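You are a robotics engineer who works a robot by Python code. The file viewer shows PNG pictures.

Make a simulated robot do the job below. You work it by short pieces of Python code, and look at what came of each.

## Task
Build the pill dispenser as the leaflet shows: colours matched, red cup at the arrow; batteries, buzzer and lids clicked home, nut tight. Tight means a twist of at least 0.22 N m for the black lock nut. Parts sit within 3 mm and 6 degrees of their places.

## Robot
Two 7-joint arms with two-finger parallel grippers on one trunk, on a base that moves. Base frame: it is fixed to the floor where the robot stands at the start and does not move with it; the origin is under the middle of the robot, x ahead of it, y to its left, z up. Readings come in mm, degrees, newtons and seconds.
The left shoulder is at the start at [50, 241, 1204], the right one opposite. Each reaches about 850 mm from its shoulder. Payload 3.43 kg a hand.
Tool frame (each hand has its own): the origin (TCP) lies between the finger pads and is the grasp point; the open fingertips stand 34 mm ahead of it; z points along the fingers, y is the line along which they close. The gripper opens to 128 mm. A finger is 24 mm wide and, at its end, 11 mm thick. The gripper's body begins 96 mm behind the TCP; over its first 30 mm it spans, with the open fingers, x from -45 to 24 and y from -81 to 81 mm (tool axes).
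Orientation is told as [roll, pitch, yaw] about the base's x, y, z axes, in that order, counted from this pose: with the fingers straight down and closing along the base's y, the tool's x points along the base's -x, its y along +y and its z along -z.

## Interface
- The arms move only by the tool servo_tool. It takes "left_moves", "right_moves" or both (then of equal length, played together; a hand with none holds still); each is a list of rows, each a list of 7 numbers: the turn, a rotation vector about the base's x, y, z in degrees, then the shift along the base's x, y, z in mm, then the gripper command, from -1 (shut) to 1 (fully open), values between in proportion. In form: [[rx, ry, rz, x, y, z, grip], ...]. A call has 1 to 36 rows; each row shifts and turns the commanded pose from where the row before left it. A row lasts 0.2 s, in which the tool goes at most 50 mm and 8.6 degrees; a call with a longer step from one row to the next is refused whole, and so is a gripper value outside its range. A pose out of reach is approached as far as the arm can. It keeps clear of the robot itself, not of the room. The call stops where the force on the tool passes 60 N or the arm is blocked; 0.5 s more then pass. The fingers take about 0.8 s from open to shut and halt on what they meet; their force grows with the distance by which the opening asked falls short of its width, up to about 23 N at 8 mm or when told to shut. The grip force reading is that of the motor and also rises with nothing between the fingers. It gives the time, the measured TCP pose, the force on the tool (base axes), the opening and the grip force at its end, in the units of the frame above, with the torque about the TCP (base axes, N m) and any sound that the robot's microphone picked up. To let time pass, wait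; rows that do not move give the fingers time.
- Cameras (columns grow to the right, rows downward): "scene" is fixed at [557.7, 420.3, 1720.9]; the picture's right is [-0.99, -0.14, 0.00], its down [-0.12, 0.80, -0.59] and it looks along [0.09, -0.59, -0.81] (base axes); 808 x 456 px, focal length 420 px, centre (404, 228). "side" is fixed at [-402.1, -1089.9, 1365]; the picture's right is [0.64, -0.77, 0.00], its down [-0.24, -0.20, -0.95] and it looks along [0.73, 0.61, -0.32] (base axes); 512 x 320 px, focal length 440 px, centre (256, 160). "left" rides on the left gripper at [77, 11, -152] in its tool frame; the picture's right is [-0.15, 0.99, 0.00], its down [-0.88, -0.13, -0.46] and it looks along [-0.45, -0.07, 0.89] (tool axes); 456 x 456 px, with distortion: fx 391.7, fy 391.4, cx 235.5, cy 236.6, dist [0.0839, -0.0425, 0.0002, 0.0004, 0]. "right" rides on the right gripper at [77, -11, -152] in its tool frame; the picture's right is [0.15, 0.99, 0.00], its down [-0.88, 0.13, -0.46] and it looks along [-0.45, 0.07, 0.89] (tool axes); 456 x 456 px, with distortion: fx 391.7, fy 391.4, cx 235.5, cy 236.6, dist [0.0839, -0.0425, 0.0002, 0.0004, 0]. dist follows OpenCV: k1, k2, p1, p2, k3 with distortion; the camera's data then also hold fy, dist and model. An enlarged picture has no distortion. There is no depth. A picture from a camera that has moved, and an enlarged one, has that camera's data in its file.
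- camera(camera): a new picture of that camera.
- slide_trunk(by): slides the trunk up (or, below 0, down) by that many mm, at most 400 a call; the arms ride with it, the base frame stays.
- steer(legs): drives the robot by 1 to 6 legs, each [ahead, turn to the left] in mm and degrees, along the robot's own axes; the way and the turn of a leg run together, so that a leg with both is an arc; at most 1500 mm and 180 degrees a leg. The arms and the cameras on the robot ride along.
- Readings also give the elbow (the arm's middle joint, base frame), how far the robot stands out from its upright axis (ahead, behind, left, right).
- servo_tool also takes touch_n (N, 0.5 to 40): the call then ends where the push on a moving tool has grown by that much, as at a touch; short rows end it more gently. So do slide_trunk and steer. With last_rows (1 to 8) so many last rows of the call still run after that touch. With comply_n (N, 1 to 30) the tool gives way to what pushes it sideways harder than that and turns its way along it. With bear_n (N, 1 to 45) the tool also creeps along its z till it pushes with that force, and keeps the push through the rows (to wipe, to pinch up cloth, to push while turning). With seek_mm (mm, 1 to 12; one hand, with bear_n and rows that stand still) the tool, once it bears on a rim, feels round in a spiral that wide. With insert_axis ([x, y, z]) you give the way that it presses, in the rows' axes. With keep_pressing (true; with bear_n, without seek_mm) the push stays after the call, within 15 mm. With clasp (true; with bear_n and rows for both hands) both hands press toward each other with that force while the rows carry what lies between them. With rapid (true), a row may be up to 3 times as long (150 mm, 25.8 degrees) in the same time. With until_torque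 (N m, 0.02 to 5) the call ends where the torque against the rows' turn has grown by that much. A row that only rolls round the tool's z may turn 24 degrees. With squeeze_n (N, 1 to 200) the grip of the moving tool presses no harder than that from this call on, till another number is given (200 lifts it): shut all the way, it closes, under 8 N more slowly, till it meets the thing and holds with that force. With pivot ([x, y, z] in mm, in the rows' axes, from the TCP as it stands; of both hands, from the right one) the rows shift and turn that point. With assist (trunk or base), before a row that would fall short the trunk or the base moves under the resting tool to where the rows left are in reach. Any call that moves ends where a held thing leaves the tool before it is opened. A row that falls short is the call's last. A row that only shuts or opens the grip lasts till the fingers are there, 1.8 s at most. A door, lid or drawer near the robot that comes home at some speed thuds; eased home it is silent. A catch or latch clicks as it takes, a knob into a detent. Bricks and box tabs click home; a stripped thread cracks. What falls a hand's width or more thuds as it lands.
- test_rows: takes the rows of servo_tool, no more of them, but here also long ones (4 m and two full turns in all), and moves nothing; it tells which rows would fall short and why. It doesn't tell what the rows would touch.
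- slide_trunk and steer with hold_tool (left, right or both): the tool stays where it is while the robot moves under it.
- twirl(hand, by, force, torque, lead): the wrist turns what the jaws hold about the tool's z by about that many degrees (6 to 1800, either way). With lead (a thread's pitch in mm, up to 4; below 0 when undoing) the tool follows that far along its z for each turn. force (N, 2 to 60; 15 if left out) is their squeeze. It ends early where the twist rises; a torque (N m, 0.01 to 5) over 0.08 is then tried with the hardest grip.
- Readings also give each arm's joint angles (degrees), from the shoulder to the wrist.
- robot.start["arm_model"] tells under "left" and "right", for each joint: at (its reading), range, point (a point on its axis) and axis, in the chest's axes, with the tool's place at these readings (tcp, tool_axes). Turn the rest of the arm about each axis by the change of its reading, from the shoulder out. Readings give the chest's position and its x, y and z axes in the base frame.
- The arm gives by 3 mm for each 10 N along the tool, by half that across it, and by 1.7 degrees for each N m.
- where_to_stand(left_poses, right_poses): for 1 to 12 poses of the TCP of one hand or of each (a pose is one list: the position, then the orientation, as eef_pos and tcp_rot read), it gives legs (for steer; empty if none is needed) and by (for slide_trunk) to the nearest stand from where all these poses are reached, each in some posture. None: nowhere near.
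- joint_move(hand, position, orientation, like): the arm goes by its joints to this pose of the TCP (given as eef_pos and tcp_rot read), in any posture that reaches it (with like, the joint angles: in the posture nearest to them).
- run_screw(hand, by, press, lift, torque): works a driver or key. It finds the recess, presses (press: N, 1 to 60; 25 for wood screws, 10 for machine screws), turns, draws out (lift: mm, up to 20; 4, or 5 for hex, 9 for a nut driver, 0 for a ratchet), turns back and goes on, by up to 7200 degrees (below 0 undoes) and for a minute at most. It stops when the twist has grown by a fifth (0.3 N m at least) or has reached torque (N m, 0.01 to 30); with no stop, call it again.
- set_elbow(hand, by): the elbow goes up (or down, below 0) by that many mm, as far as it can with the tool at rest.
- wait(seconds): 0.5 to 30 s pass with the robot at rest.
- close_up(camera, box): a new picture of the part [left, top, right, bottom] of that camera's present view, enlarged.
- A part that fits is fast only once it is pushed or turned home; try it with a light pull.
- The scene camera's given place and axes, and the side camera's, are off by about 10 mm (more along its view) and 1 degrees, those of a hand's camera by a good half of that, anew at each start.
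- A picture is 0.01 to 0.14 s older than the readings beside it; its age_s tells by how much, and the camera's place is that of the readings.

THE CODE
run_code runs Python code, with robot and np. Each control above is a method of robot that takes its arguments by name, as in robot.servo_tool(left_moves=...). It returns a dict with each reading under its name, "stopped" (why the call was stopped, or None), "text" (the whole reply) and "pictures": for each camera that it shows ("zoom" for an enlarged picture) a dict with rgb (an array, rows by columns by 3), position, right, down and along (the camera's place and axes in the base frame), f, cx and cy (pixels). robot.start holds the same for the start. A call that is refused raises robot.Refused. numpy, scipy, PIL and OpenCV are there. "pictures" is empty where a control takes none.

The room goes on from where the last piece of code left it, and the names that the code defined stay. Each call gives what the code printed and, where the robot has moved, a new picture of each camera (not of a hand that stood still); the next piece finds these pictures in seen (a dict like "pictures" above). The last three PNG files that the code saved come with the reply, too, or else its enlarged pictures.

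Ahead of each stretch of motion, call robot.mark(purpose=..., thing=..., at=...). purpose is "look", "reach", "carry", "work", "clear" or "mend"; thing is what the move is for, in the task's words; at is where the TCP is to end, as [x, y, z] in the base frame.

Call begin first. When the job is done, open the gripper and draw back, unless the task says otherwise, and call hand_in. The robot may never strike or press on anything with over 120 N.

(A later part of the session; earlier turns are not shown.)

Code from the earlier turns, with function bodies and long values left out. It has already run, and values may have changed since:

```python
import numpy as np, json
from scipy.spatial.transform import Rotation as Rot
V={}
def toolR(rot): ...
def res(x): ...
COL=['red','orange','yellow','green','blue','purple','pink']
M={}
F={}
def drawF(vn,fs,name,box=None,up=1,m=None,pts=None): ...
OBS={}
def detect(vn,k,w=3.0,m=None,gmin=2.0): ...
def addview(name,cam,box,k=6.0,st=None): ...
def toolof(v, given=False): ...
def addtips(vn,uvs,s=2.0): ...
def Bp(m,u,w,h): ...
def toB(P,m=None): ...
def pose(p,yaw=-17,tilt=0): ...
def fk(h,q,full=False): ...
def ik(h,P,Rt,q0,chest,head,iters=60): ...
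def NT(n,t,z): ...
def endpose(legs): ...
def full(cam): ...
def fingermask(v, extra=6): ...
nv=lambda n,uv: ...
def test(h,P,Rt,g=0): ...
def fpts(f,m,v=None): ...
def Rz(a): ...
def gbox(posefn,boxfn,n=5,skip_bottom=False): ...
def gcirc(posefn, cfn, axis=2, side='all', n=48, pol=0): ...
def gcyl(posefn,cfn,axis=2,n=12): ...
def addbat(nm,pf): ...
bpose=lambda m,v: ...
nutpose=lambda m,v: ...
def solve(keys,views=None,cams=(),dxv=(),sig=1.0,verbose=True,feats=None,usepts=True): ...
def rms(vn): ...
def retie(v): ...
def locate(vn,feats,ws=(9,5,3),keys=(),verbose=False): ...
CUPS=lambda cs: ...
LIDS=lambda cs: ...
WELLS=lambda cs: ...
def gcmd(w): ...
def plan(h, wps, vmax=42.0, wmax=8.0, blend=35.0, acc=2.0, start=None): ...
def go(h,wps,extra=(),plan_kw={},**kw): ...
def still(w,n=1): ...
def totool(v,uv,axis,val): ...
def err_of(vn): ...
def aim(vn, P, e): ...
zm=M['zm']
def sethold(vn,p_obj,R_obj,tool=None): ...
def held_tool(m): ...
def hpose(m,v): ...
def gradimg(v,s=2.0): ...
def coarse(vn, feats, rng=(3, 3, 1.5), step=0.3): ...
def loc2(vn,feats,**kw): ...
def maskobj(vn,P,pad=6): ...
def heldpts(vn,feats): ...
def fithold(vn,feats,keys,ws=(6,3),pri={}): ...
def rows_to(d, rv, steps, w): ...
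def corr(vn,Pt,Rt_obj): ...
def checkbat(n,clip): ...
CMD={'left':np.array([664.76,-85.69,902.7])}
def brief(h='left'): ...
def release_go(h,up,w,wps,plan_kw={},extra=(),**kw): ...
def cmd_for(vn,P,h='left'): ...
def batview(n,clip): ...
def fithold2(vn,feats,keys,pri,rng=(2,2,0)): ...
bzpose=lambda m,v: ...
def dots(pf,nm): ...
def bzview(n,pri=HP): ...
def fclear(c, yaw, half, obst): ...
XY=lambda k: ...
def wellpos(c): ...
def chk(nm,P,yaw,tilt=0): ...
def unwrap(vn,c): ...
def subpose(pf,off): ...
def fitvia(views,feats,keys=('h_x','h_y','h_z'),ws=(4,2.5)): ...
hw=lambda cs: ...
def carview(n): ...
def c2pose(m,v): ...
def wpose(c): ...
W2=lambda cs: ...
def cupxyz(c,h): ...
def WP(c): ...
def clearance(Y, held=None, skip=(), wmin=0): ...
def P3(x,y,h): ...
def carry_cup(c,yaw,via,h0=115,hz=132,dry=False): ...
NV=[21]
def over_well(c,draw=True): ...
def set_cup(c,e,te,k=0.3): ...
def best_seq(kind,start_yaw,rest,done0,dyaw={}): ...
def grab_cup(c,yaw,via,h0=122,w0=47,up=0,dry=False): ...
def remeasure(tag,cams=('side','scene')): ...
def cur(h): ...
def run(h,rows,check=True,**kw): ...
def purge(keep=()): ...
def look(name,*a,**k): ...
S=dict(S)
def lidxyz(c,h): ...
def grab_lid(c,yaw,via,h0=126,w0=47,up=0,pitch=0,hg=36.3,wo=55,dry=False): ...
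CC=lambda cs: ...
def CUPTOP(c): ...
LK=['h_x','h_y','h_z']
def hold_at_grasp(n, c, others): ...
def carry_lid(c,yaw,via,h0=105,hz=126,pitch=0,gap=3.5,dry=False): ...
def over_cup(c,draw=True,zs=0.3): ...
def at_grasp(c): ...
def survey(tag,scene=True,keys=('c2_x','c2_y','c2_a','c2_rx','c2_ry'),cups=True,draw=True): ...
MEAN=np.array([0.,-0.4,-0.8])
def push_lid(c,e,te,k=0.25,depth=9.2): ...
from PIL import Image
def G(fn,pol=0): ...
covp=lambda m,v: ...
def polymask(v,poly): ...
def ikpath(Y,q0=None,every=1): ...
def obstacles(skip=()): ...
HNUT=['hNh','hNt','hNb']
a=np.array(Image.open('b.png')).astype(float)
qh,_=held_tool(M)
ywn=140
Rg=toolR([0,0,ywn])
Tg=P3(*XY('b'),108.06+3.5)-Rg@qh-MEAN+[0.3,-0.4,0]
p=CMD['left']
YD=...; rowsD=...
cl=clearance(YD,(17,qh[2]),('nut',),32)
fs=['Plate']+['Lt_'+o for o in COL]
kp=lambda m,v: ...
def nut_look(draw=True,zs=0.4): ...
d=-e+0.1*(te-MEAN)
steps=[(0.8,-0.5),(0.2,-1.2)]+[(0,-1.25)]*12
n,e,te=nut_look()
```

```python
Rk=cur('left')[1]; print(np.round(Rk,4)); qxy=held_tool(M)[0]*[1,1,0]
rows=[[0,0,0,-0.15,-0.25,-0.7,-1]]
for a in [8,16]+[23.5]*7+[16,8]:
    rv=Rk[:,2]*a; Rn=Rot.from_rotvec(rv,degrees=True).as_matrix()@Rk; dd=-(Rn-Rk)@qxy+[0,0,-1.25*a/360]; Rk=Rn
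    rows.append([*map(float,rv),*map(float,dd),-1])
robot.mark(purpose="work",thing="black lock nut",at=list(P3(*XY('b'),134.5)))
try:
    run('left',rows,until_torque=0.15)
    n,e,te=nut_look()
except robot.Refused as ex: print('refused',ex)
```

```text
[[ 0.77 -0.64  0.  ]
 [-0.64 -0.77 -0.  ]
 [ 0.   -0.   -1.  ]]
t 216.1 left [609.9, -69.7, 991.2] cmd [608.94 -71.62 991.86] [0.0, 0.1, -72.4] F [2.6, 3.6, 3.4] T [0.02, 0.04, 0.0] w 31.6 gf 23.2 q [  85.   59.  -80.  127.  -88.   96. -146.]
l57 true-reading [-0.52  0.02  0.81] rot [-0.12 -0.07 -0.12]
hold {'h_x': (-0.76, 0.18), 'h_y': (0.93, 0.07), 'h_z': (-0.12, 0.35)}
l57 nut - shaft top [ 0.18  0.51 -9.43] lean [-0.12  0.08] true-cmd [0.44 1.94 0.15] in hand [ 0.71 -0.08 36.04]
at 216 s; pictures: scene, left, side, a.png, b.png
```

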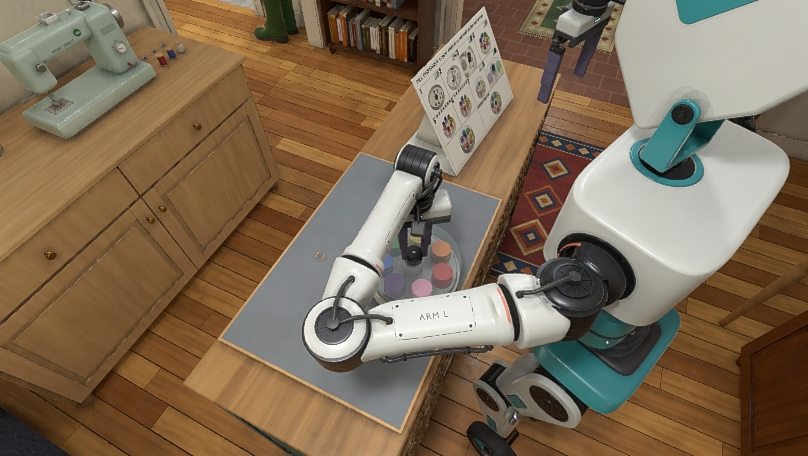

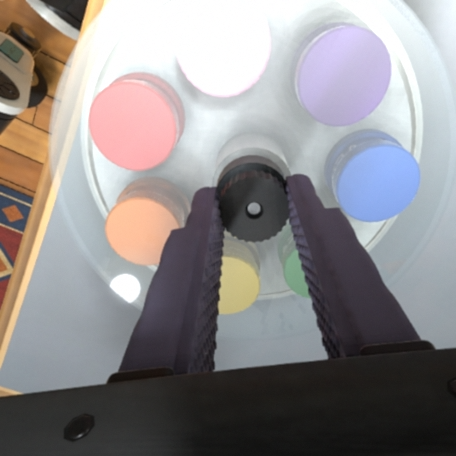

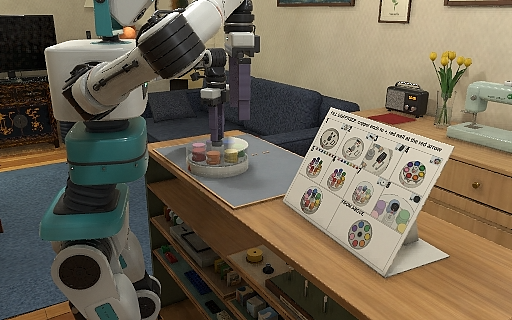

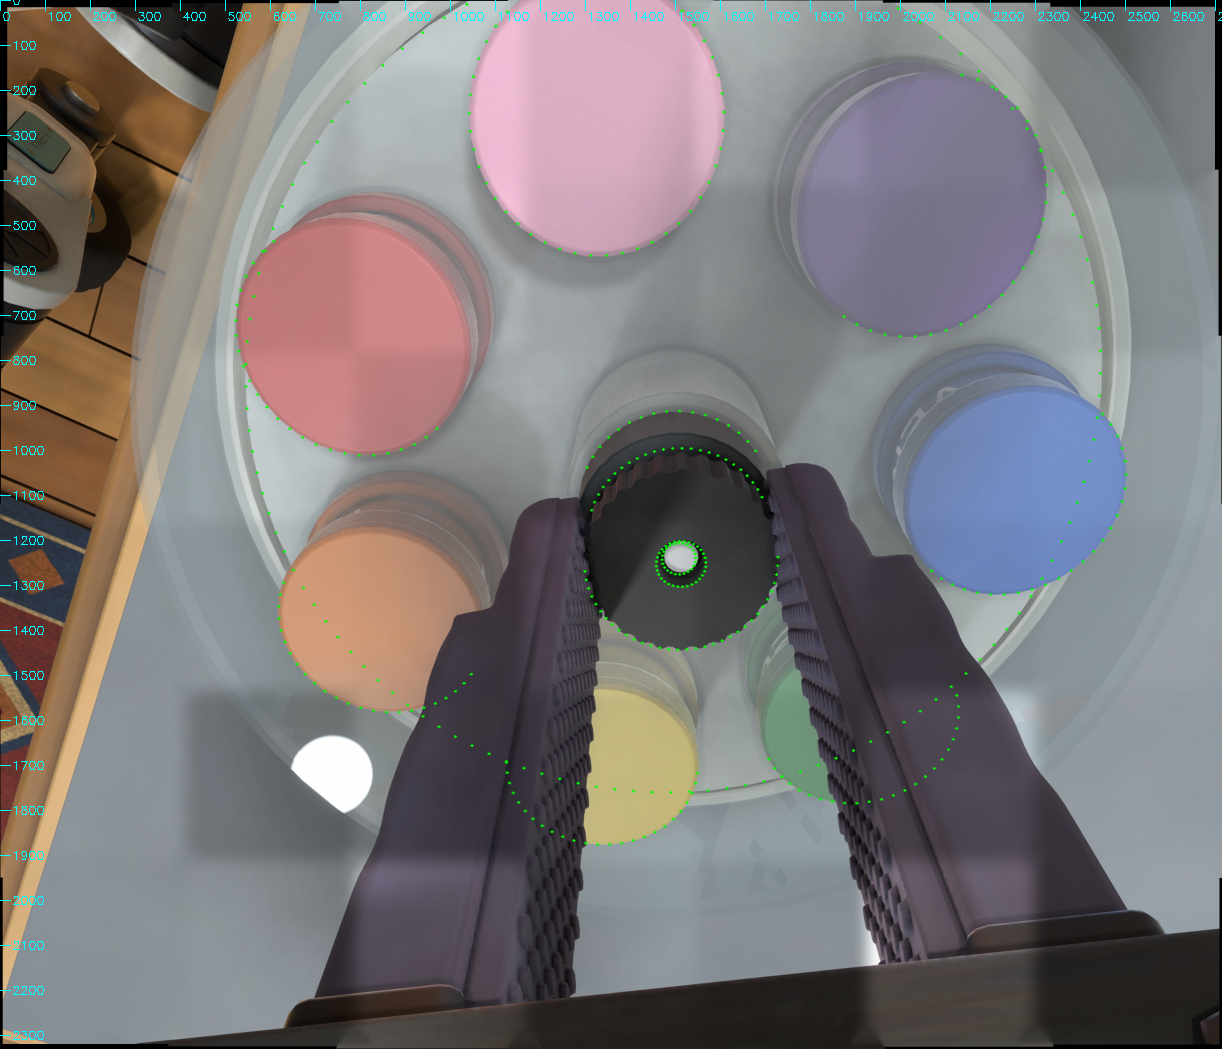

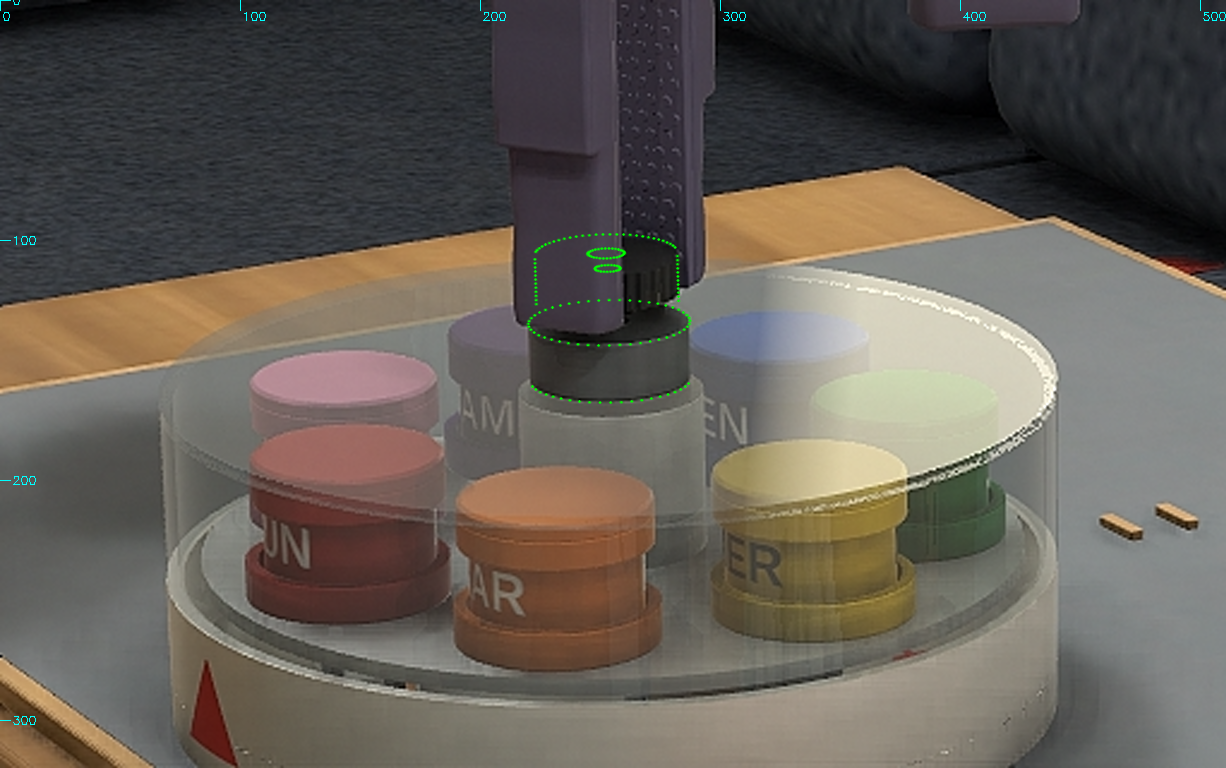

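```python
def ramp(total,vmax=23.8):
    n=2
    while True:
        k=np.arange(n); vel=np.minimum(1,np.minimum(k+1,n-k)/2.)
        if vel.sum()*vmax>=total: return vel*total/vel.sum()
        n+=1
def back_rows(deg,shift=(0,0,0),w=42):
    ax=cur('left')[1][:,2]; r=ramp(deg); sh=np.array(shift,float)
    rows=still(w)+[[*map(float,-ax*a),*map(float,sh*(0.5 if i<2 else 0)),gcmd(w)] for i,a in enumerate(r)]
    return rows+still(0)
def fwd_rows(steps,lead=1.25):
    ax=cur('left')[1][:,2]
    return [[*map(float,ax*a),0,0,float(-lead*a/360),-1] for a in steps]
robot.mark(purpose="work",thing="black lock nut",at=list(P3(*XY('b'),133)))
run('left',back_rows(296,(0,1.4,1.2)))
run('left',fwd_rows(ramp(300)),until_torque=0.1)
n,e,te=nut_look(zs=0.8)
```

```text
t 221.1 left [607.4, -69.2, 991.4] cmd [608.94 -70.22 993.06] [0.2, -0.1, -136.8] F [0.2, 0.5, 0.3] T [-0.04, -0.01, 0.01] w 31.8 gf 23.1 q [ 86.  60. -80. 128. -88.  96. 150.]
t 224.4 left [609.1, -70.2, 990.4] cmd [608.94 -70.22 992.02] [0.1, 0.0, -76.6] F [-0.3, -0.4, 0.0] T [0.0, -0.08, 0.02] w 31.7 gf 23.3 q [  85.   59.  -80.  127.  -89.   96. -150.]
l58 true-reading [0.1  0.98 1.06] rot [-0.14 -0.   -0.01]
hold {'h_x': (-0.77, 0.27), 'h_y': (1.1, 0.06), 'h_z': (-0.57, 0.55)}
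l58 nut - shaft top [ 0.25  0.97 -9.53] lean [-0.17  0.17] true-cmd [ 0.26  1.   -0.56] in hand [ 0.7   0.08 35.59]
at 224 s; pictures: scene, left, side, a.png, b.png
```

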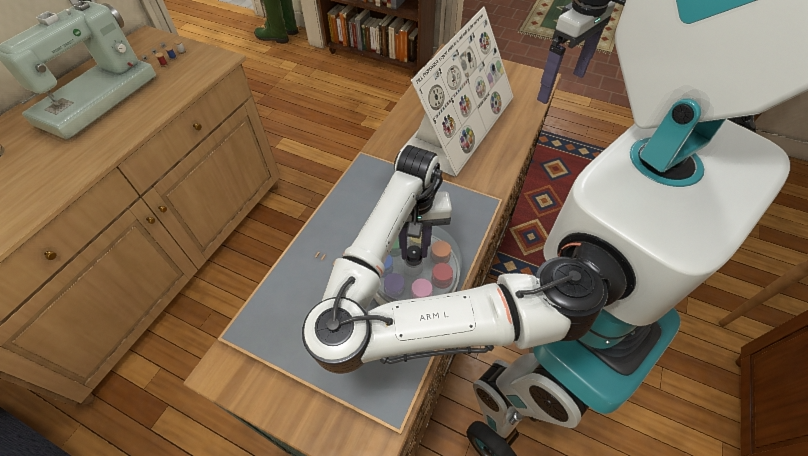

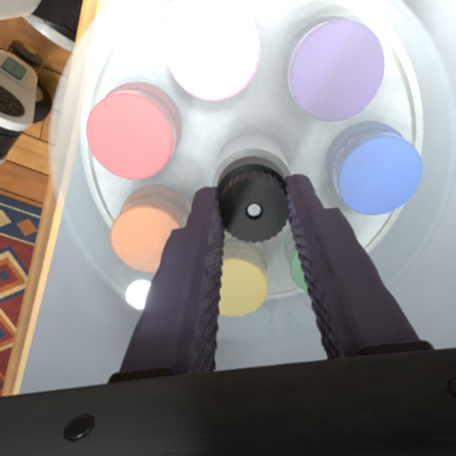

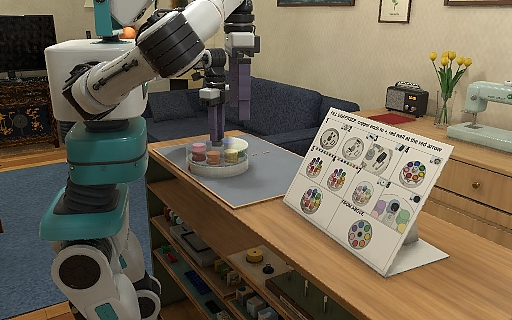

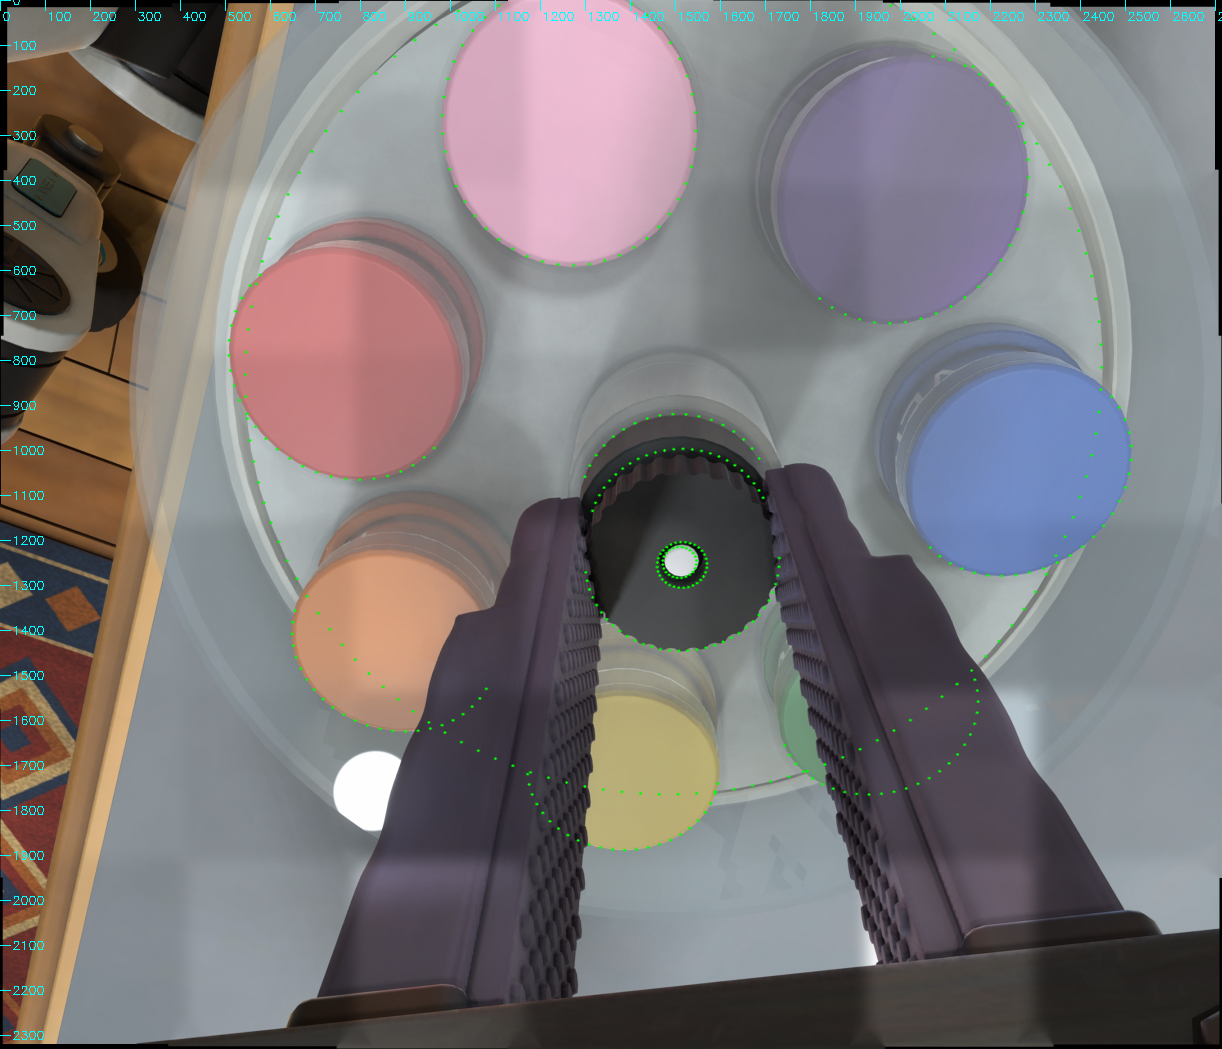

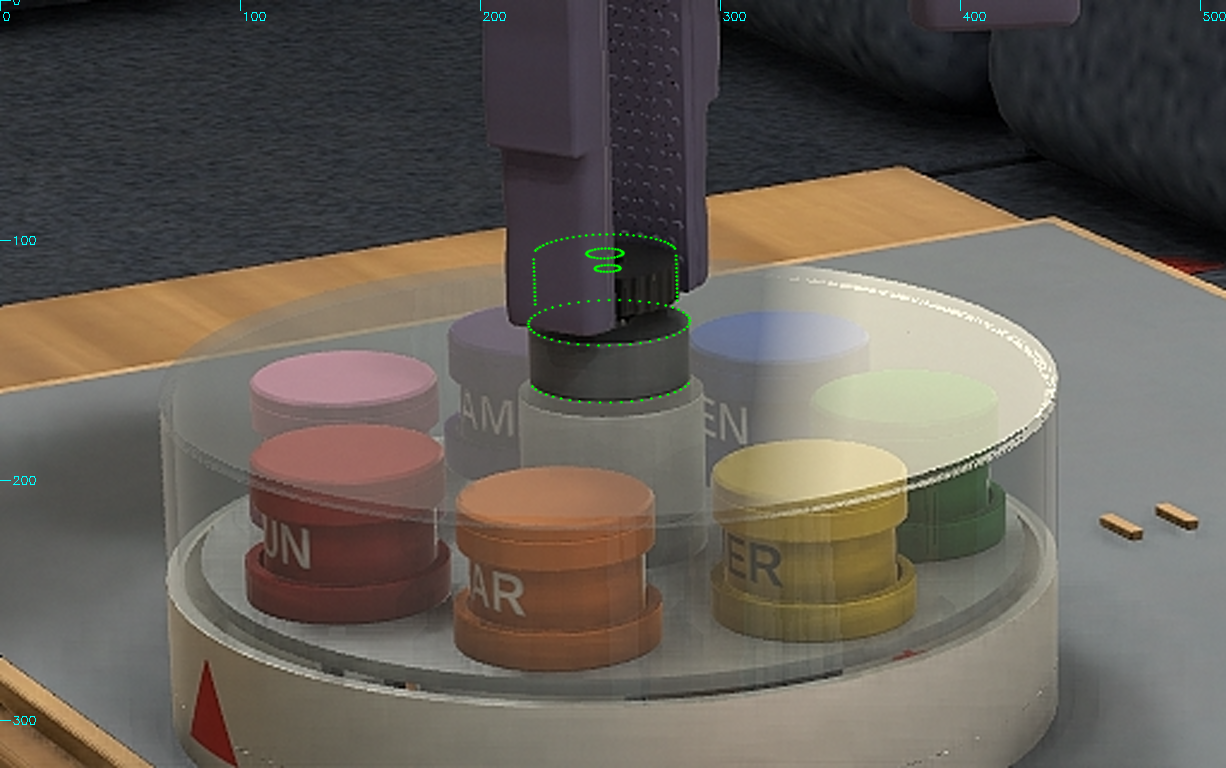

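```python
M.update(s_x=0.,s_y=0.,nz=98.)
npz=lambda m,v:(np.array([m['b_x']+m['s_x'],m['b_y']+m['s_y'],m['zm']]),np.eye(3))
F['Nh']=gcirc(npz,lambda m:(m['nz']+m['hn'],m['rnh']),n=32); F['Nt']=gcirc(npz,lambda m:(m['nz']+m['hn'],m['rn']),side='far',n=64); F['St']=gcirc(npz,lambda m:(m['hsh'],m['rst']),n=32,pol=0)
def nut_h(n,z0):
    v=V[n]; mk=v['mask']; v['mask']=v.get('mask0',mk); M.update(s_x=0.2,s_y=0.5,nz=z0)
    for w in(6,4,2.5):
        for k in('Nh','Nt','St'): detect(n,k,w)
        sd=solve(['s_x','s_y','nz'],views=[n],feats=['Nh','Nt','St'],verbose=False,usepts=False)
    for k in('Nh','Nt','St'): OBS.pop((n,k),None)
    v['mask']=mk; print(n,'nut bottom h %.2f +- %.2f gap to knob %.2f'%(M['nz'],sd['nz'],M['nz']-36.09-M['hk']),'shaft off',round(M['s_x'],2),round(M['s_y'],2))
for nn,z0,fn in(('l56',99.4,'a.png'),('l57',98.6,'b.png'),('l58',97.6,'c.png')):
    if 'rgb' in V[nn] and V[nn]['rgb'] is not None:
        try: nut_h(nn,z0); drawF(nn,['Nh','Nt','St'],fn,[1420,1160,1620,1330],4)
        except Exception as ex: print(nn,ex)
```

```text
l58 nut bottom h 97.24 +- 0.15 gap to knob 2.48 shaft off 0.3 0.38
at 224 s; pictures: c.png
```

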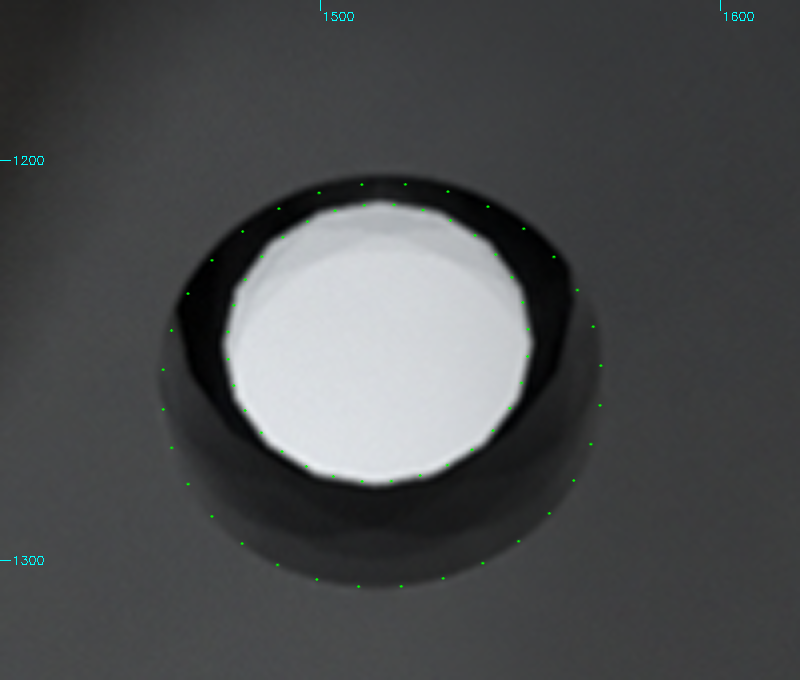

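```python
robot.mark(purpose="work",thing="black lock nut",at=list(P3(*XY('b'),133)))
run('left',back_rows(300))
run('left',fwd_rows(ramp(300)),until_torque=0.1)
n,e,te=nut_look(draw=False,zs=0.8); nut_h(n,96.3); drawF(n,['Nh','Nt','St'],'a.png',[1420,1160,1620,1330],3)
drawF('s'+n,['Nt','Kt','Kb'],'b.png',None,2.4)
```

```text
t 229.1 left [608.7, -70.2, 990.2] cmd [608.94 -70.22 992.02] [-0.1, -0.1, -136.6] F [0.2, 0.3, 1.0] T [-0.08, -0.08, -0.03] w 31.7 gf 23.2 q [ 86.  60. -82. 127. -88.  95. 150.]
t 232.3 left [608.2, -70.4, 989.1] cmd [608.94 -70.22 990.98] [0.0, -0.3, -76.6] F [3.7, -0.4, -0.4] T [-0.01, -0.02, 0.02] w 31.7 gf 22.4 q [  85.   59.  -79.  128.  -88.   96. -150.]
l59 true-reading [0.96 1.25 1.05] rot [-0.06 -0.03 -0.02]
hold {'h_x': (-0.47, 0.24), 'h_y': (1.1, 0.05), 'h_z': (-1.27, 0.49)}
l59 nut - shaft top [  0.13   1.19 -10.14] lean [-0.17  0.41] true-cmd [ 0.22  1.07 -0.83] in hand [ 1.    0.08 34.89]
l59 nut bottom h 96.26 +- 0.14 gap to knob 1.49 shaft off 0.24 0.47
at 232 s; pictures: scene, side, a.png, b.png
```

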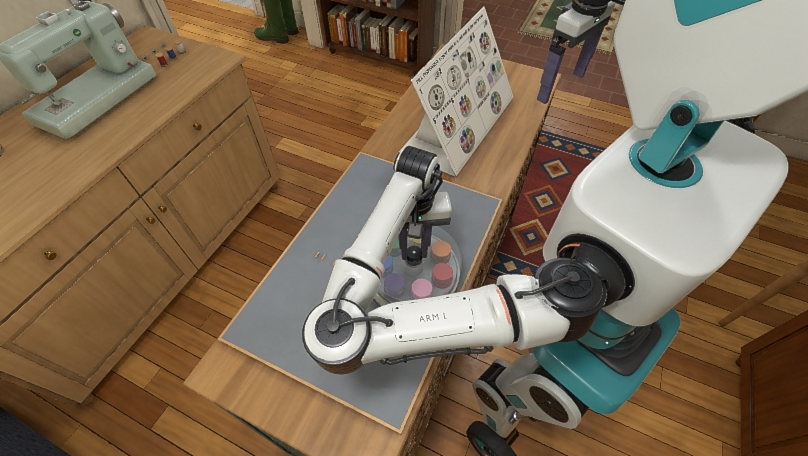

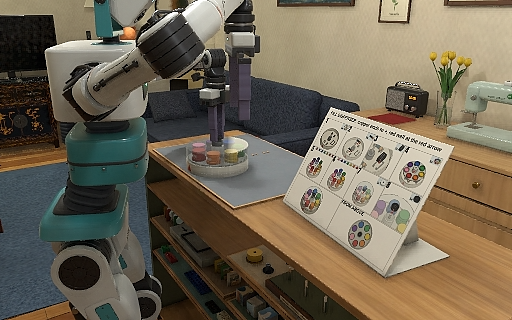

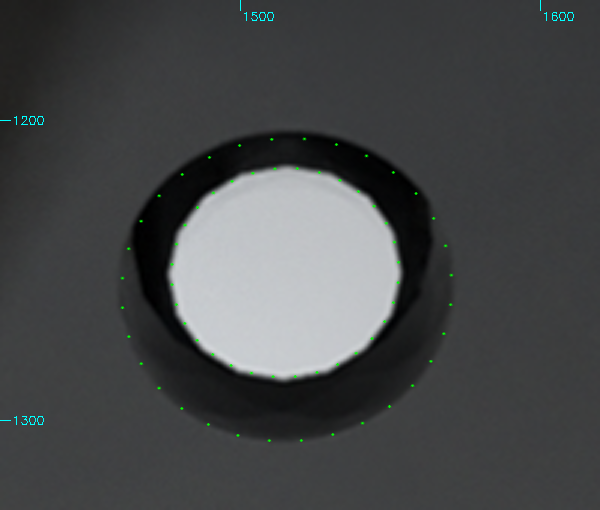

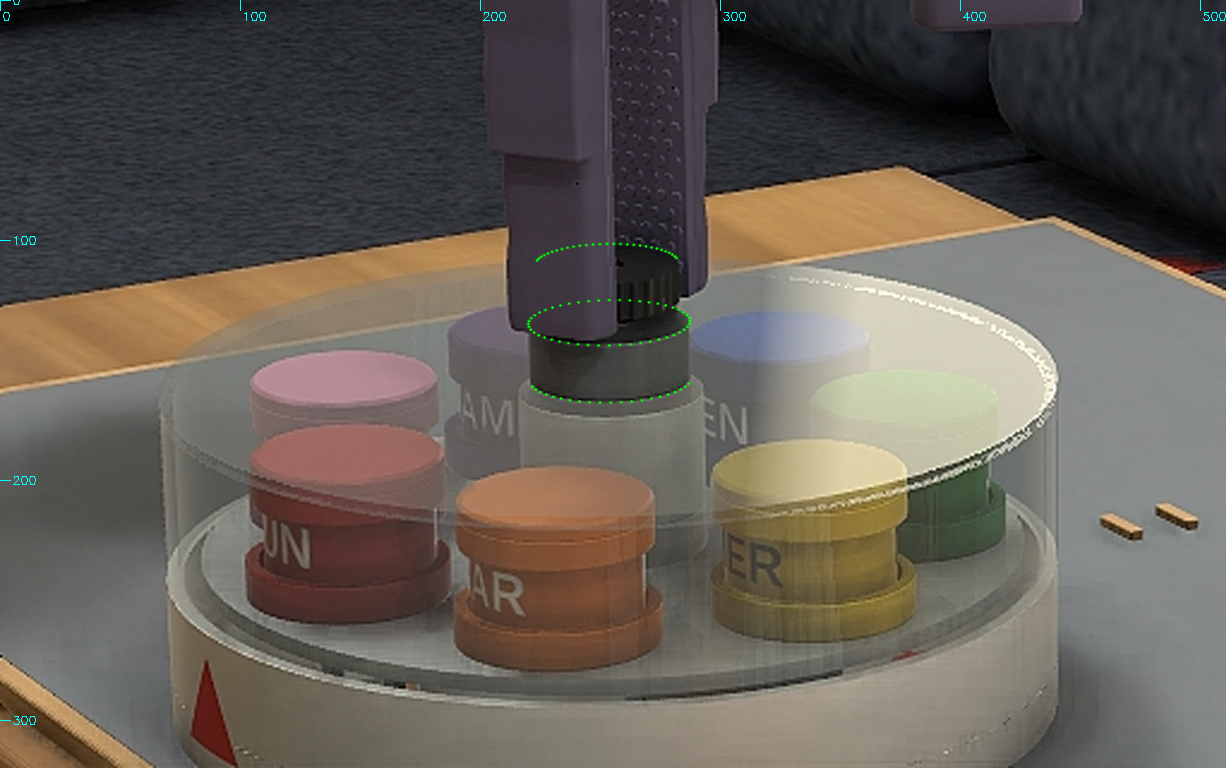

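```python
robot.mark(purpose="work",thing="black lock nut",at=list(P3(*XY('b'),132)))
run('left',back_rows(300,(0.25,0,0.2)))
run('left',fwd_rows([12]+[23.5]*8+[20,18,16,14,12,12,8]),until_torque=0.1)
n,e,te=nut_look(draw=False,zs=0.8); nut_h(n,95.3); drawF(n,['Nh','Nt','St'],'a.png',[1420,1160,1620,1330],3)
drawF('s'+n,['Nt','Kt','Kb','bo'],'b.png',None,2.4)
```

```text
t 237.0 left [608.0, -70.3, 989.3] cmd [609.19 -70.22 991.18] [-0.3, 0.0, -136.6] F [0.5, 0.2, -1.0] T [0.04, 0.01, -0.01] w 31.7 gf 23.0 q [ 86.  59. -82. 127. -88.  96. 150.]
t 240.2 left [608.0, -68.9, 989.4] cmd [608.  -68.9 989.4] [-0.3, 0.0, -31.4] F [1.0, -0.2, 0.2] T [0.03, 0.0, -0.17] w 31.7 gf 23.5 q [  83.   60.  -79.  127.  -89.   96. -105.]
  >> stopped in row 14 (left hand): the torque grew by the amount asked; the commanded pose is now the measured one
l60 true-reading [ 1.42 -0.05  0.3 ] rot [-0.   -0.02 -0.09]
hold {'h_x': (-0.32, 0.24), 'h_y': (1.01, 0.06), 'h_z': (-1.45, 0.5)}
l60 nut - shaft top [ -0.57   1.04 -10.41] lean [0.04 0.25] true-cmd [ 1.42 -0.05  0.3 ] in hand [ 1.15 -0.01 34.71]
l60 nut bottom h 94.64 +- 0.15 gap to knob -0.12 shaft off 0.36 0.5
at 240 s; pictures: scene, left, side, a.png, b.png
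```

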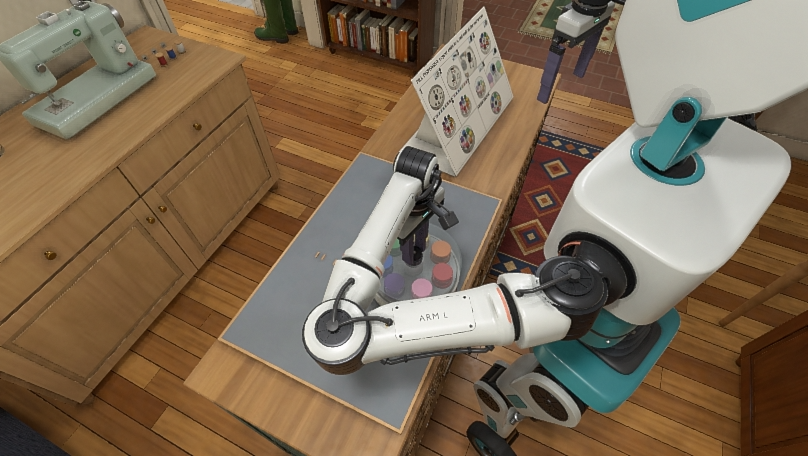

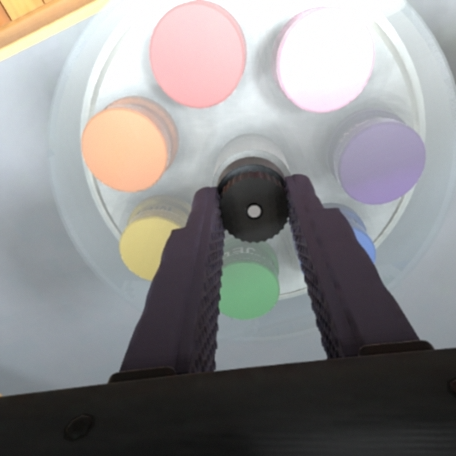

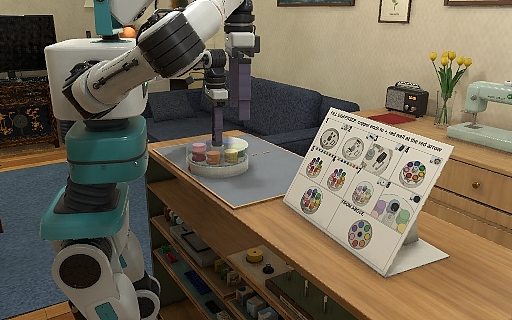

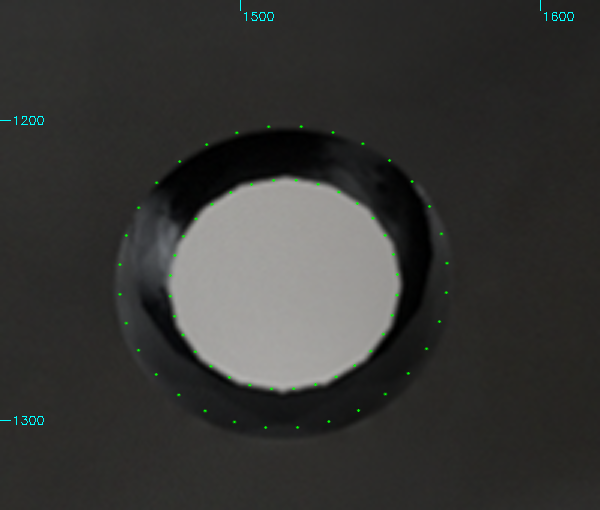

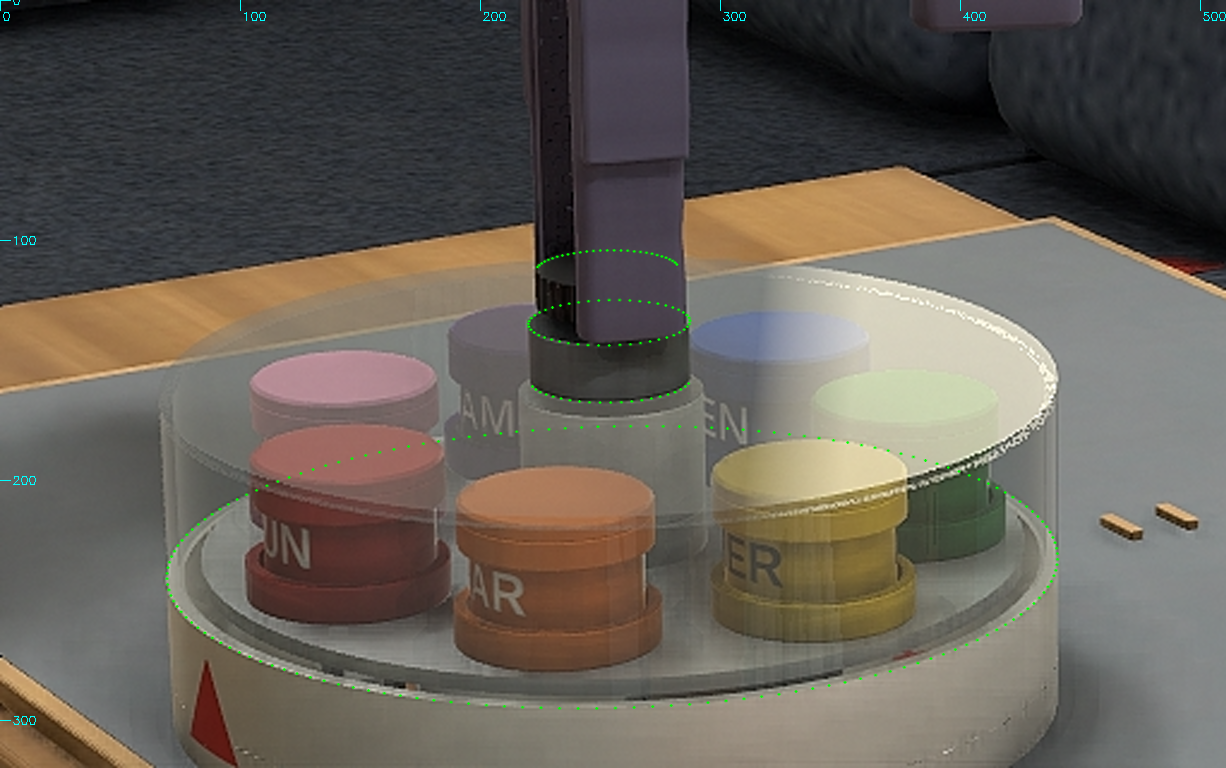

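```python
def base_angle(tag):
    vs=['s'+tag,'c'+tag]; addview('s'+tag,'side',[175,125,265,185]); addview('c'+tag,'scene',[350,225,480,320])
    for w in(5,2.5):
        for k in ['Lt_'+c for c in COL]+['Lb_'+c for c in('red','orange','yellow','green')]+['Wb_'+c for c in('red','orange','yellow')]: detect('s'+tag,k,w*0.8)
        for k in ['Lt_'+c for c in('red','orange','yellow')]: detect('c'+tag,k,w)
        solve(['c2_x','c2_y','c2_a'],views=vs,verbose=False)
    print('carousel',{k:round(float(M[k]),2) for k in('c2_x','c2_y','c2_a')})
base_angle('n0')
robot.mark(purpose="work",thing="black lock nut",at=list(P3(*XY('b'),131.5)))
rows=fwd_rows([1.5,2,1.5],0); rows[0][5]=-1.0; rows[1][5]=-1.0
run('left',rows+[[0,0,0,0,0,0,-1]]*2,until_torque=0.62)
print(S['left_torque'],S['left_tcp_rot'])
base_angle('n1')
```

```text
carousel {'c2_x': 609.05, 'c2_y': -69.95, 'c2_a': 162.83}
t 241.2 left [607.9, -68.9, 989.4] cmd [608.  -68.9 987.4] [-0.1, 0.1, -35.6] F [-0.8, 0.1, 4.5] T [0.09, 0.0, 0.24] w 31.7 gf 22.9 q [  83.   60.  -79.  127.  -89.   96. -109.]
[0.09, 0.0, 0.24] [-0.1, 0.1, -35.6]
carousel {'c2_x': 609.03, 'c2_y': -69.96, 'c2_a': 162.81}
at 241 s; pictures: scene, left, side, 3251_zoom.png, 3252_zoom.png, 3253_zoom.png
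```

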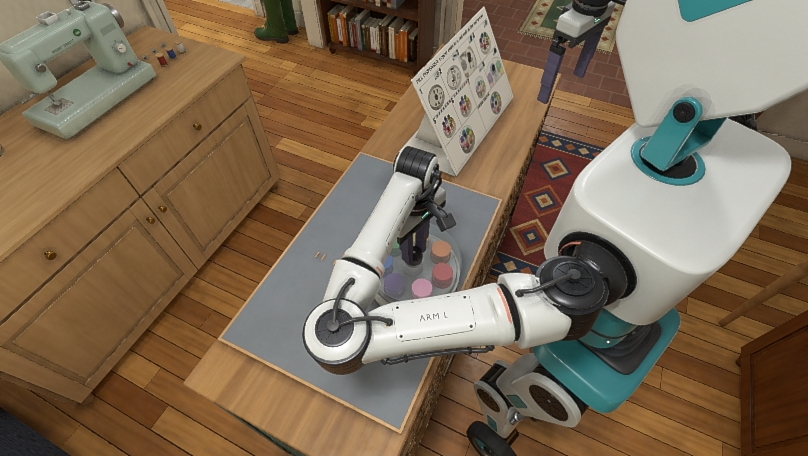

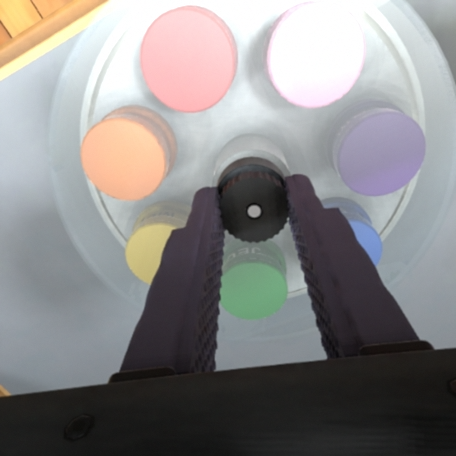

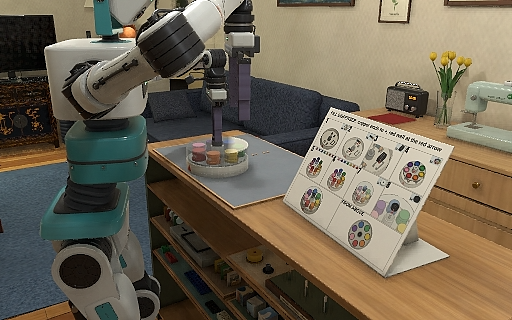

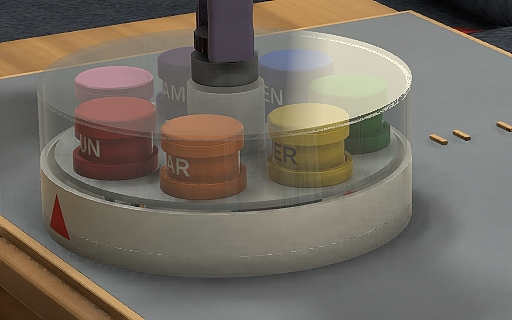

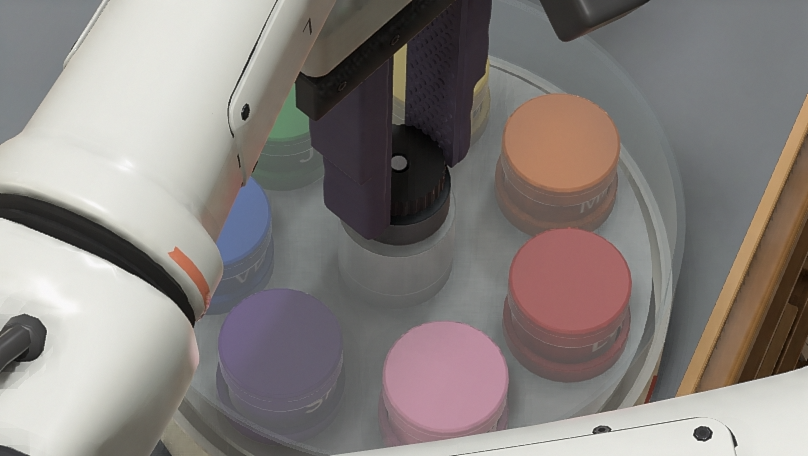

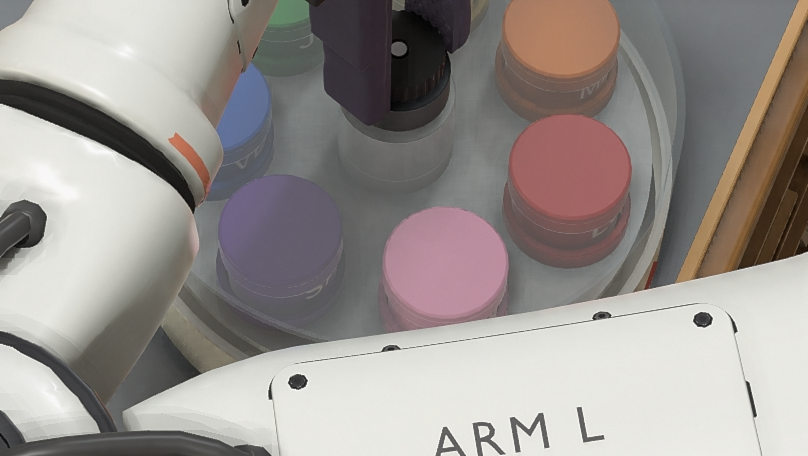

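```python
def nut_angle_img(fn):
    z=robot.close_up(camera='left',box=[214,168,294,248])['pictures']['zoom']['rgb']; a=np.clip(255*(z/255.)**0.55,0,255).astype(np.uint8); return a
a0=nut_angle_img('a')
run('left',fwd_rows([1.5,2,1.5],0)+[[0,0,0,0,0,0,-1]]*2,until_torque=0.25)
print(S['left_torque'],S['left_tcp_rot'])
a1=nut_angle_img('b')
base_angle('n2')
Image.fromarray(np.concatenate([a0,a1],1)).resize((a0.shape[1]*3,int(a0.shape[0]*1.5))).save('a.png')
```

```text
t 242.3 left [608.0, -69.0, 989.4] cmd [608.  -68.9 987.4] [-0.2, 0.0, -40.4] F [-0.7, 0.4, 4.6] T [0.0, 0.03, 0.27] w 31.7 gf 23.3 q [  83.   59.  -79.  127.  -90.   96. -114.]
[0.0, 0.03, 0.27] [-0.2, 0.0, -40.4]
carousel {'c2_x': 609.01, 'c2_y': -69.99, 'c2_a': 162.77}
at 242 s; pictures: scene, left, side, a.png
```

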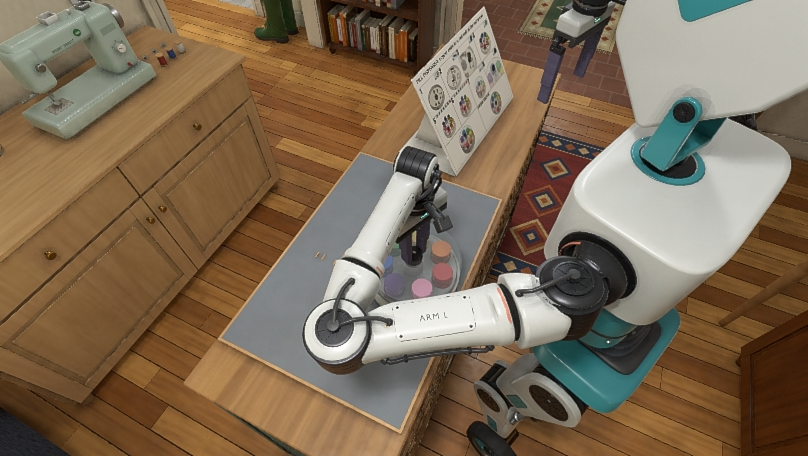

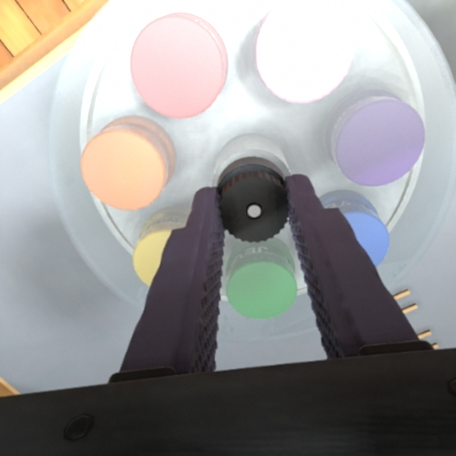

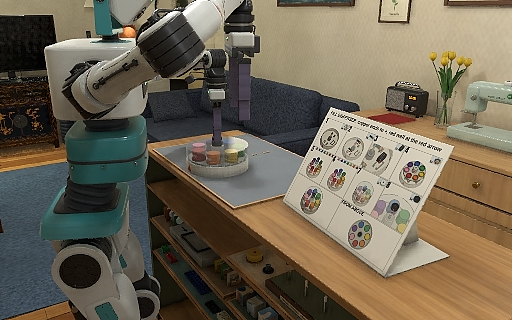

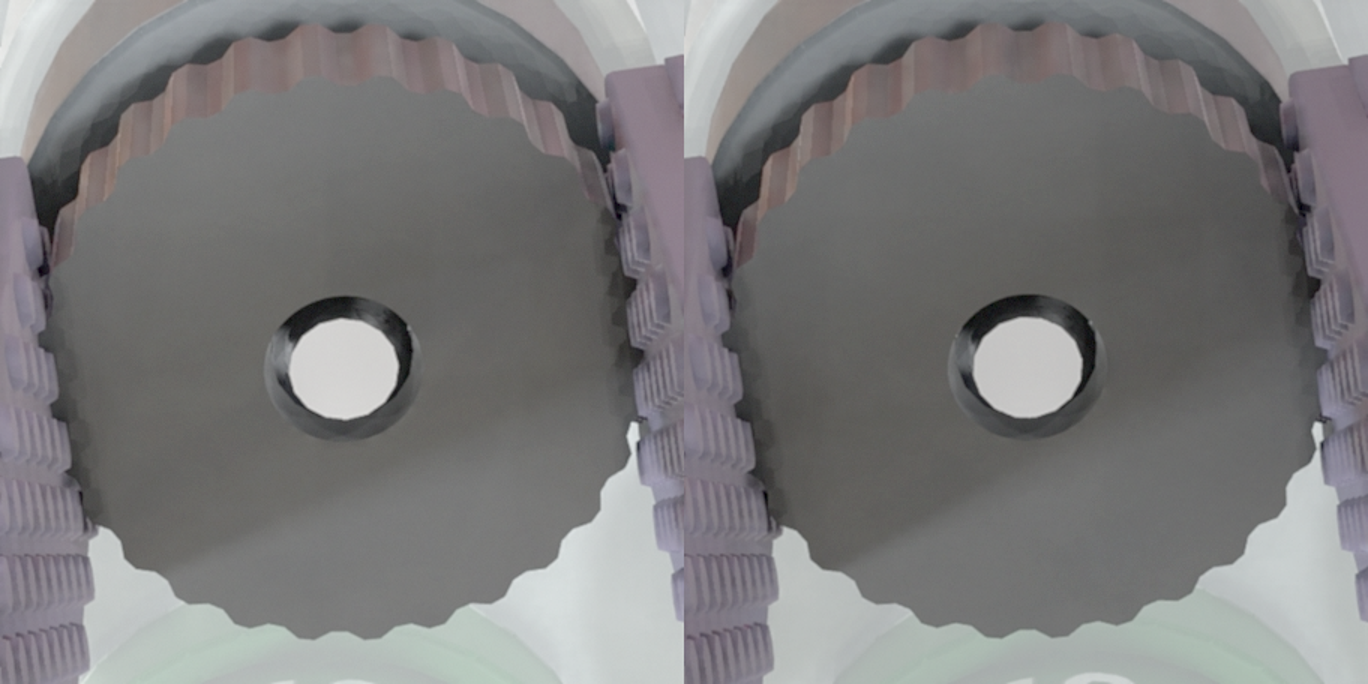

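```python
run('left',fwd_rows([2,3,3,2],0)+[[0,0,0,0,0,0,-1]]*3,until_torque=0.17)
print(S['left_torque'],S['left_tcp_rot'])
a2=nut_angle_img('b')
base_angle('n3')
Image.fromarray(np.concatenate([a1,a2],1)).resize((a0.shape[1]*3,int(a0.shape[0]*1.5))).save('a.png')
```

```text
t 243.8 left [608.0, -69.2, 989.3] cmd [608.  -68.9 987.4] [-0.2, -0.1, -51.0] F [0.2, 0.4, 5.2] T [0.06, 0.04, 0.07] w 31.7 gf 23.1 q [  83.   59.  -78.  127.  -90.   96. -124.]
[0.06, 0.04, 0.07] [-0.2, -0.1, -51.0]
carousel {'c2_x': 609.02, 'c2_y': -70.0, 'c2_a': 162.74}
at 244 s; pictures: scene, left, side, a.png
```

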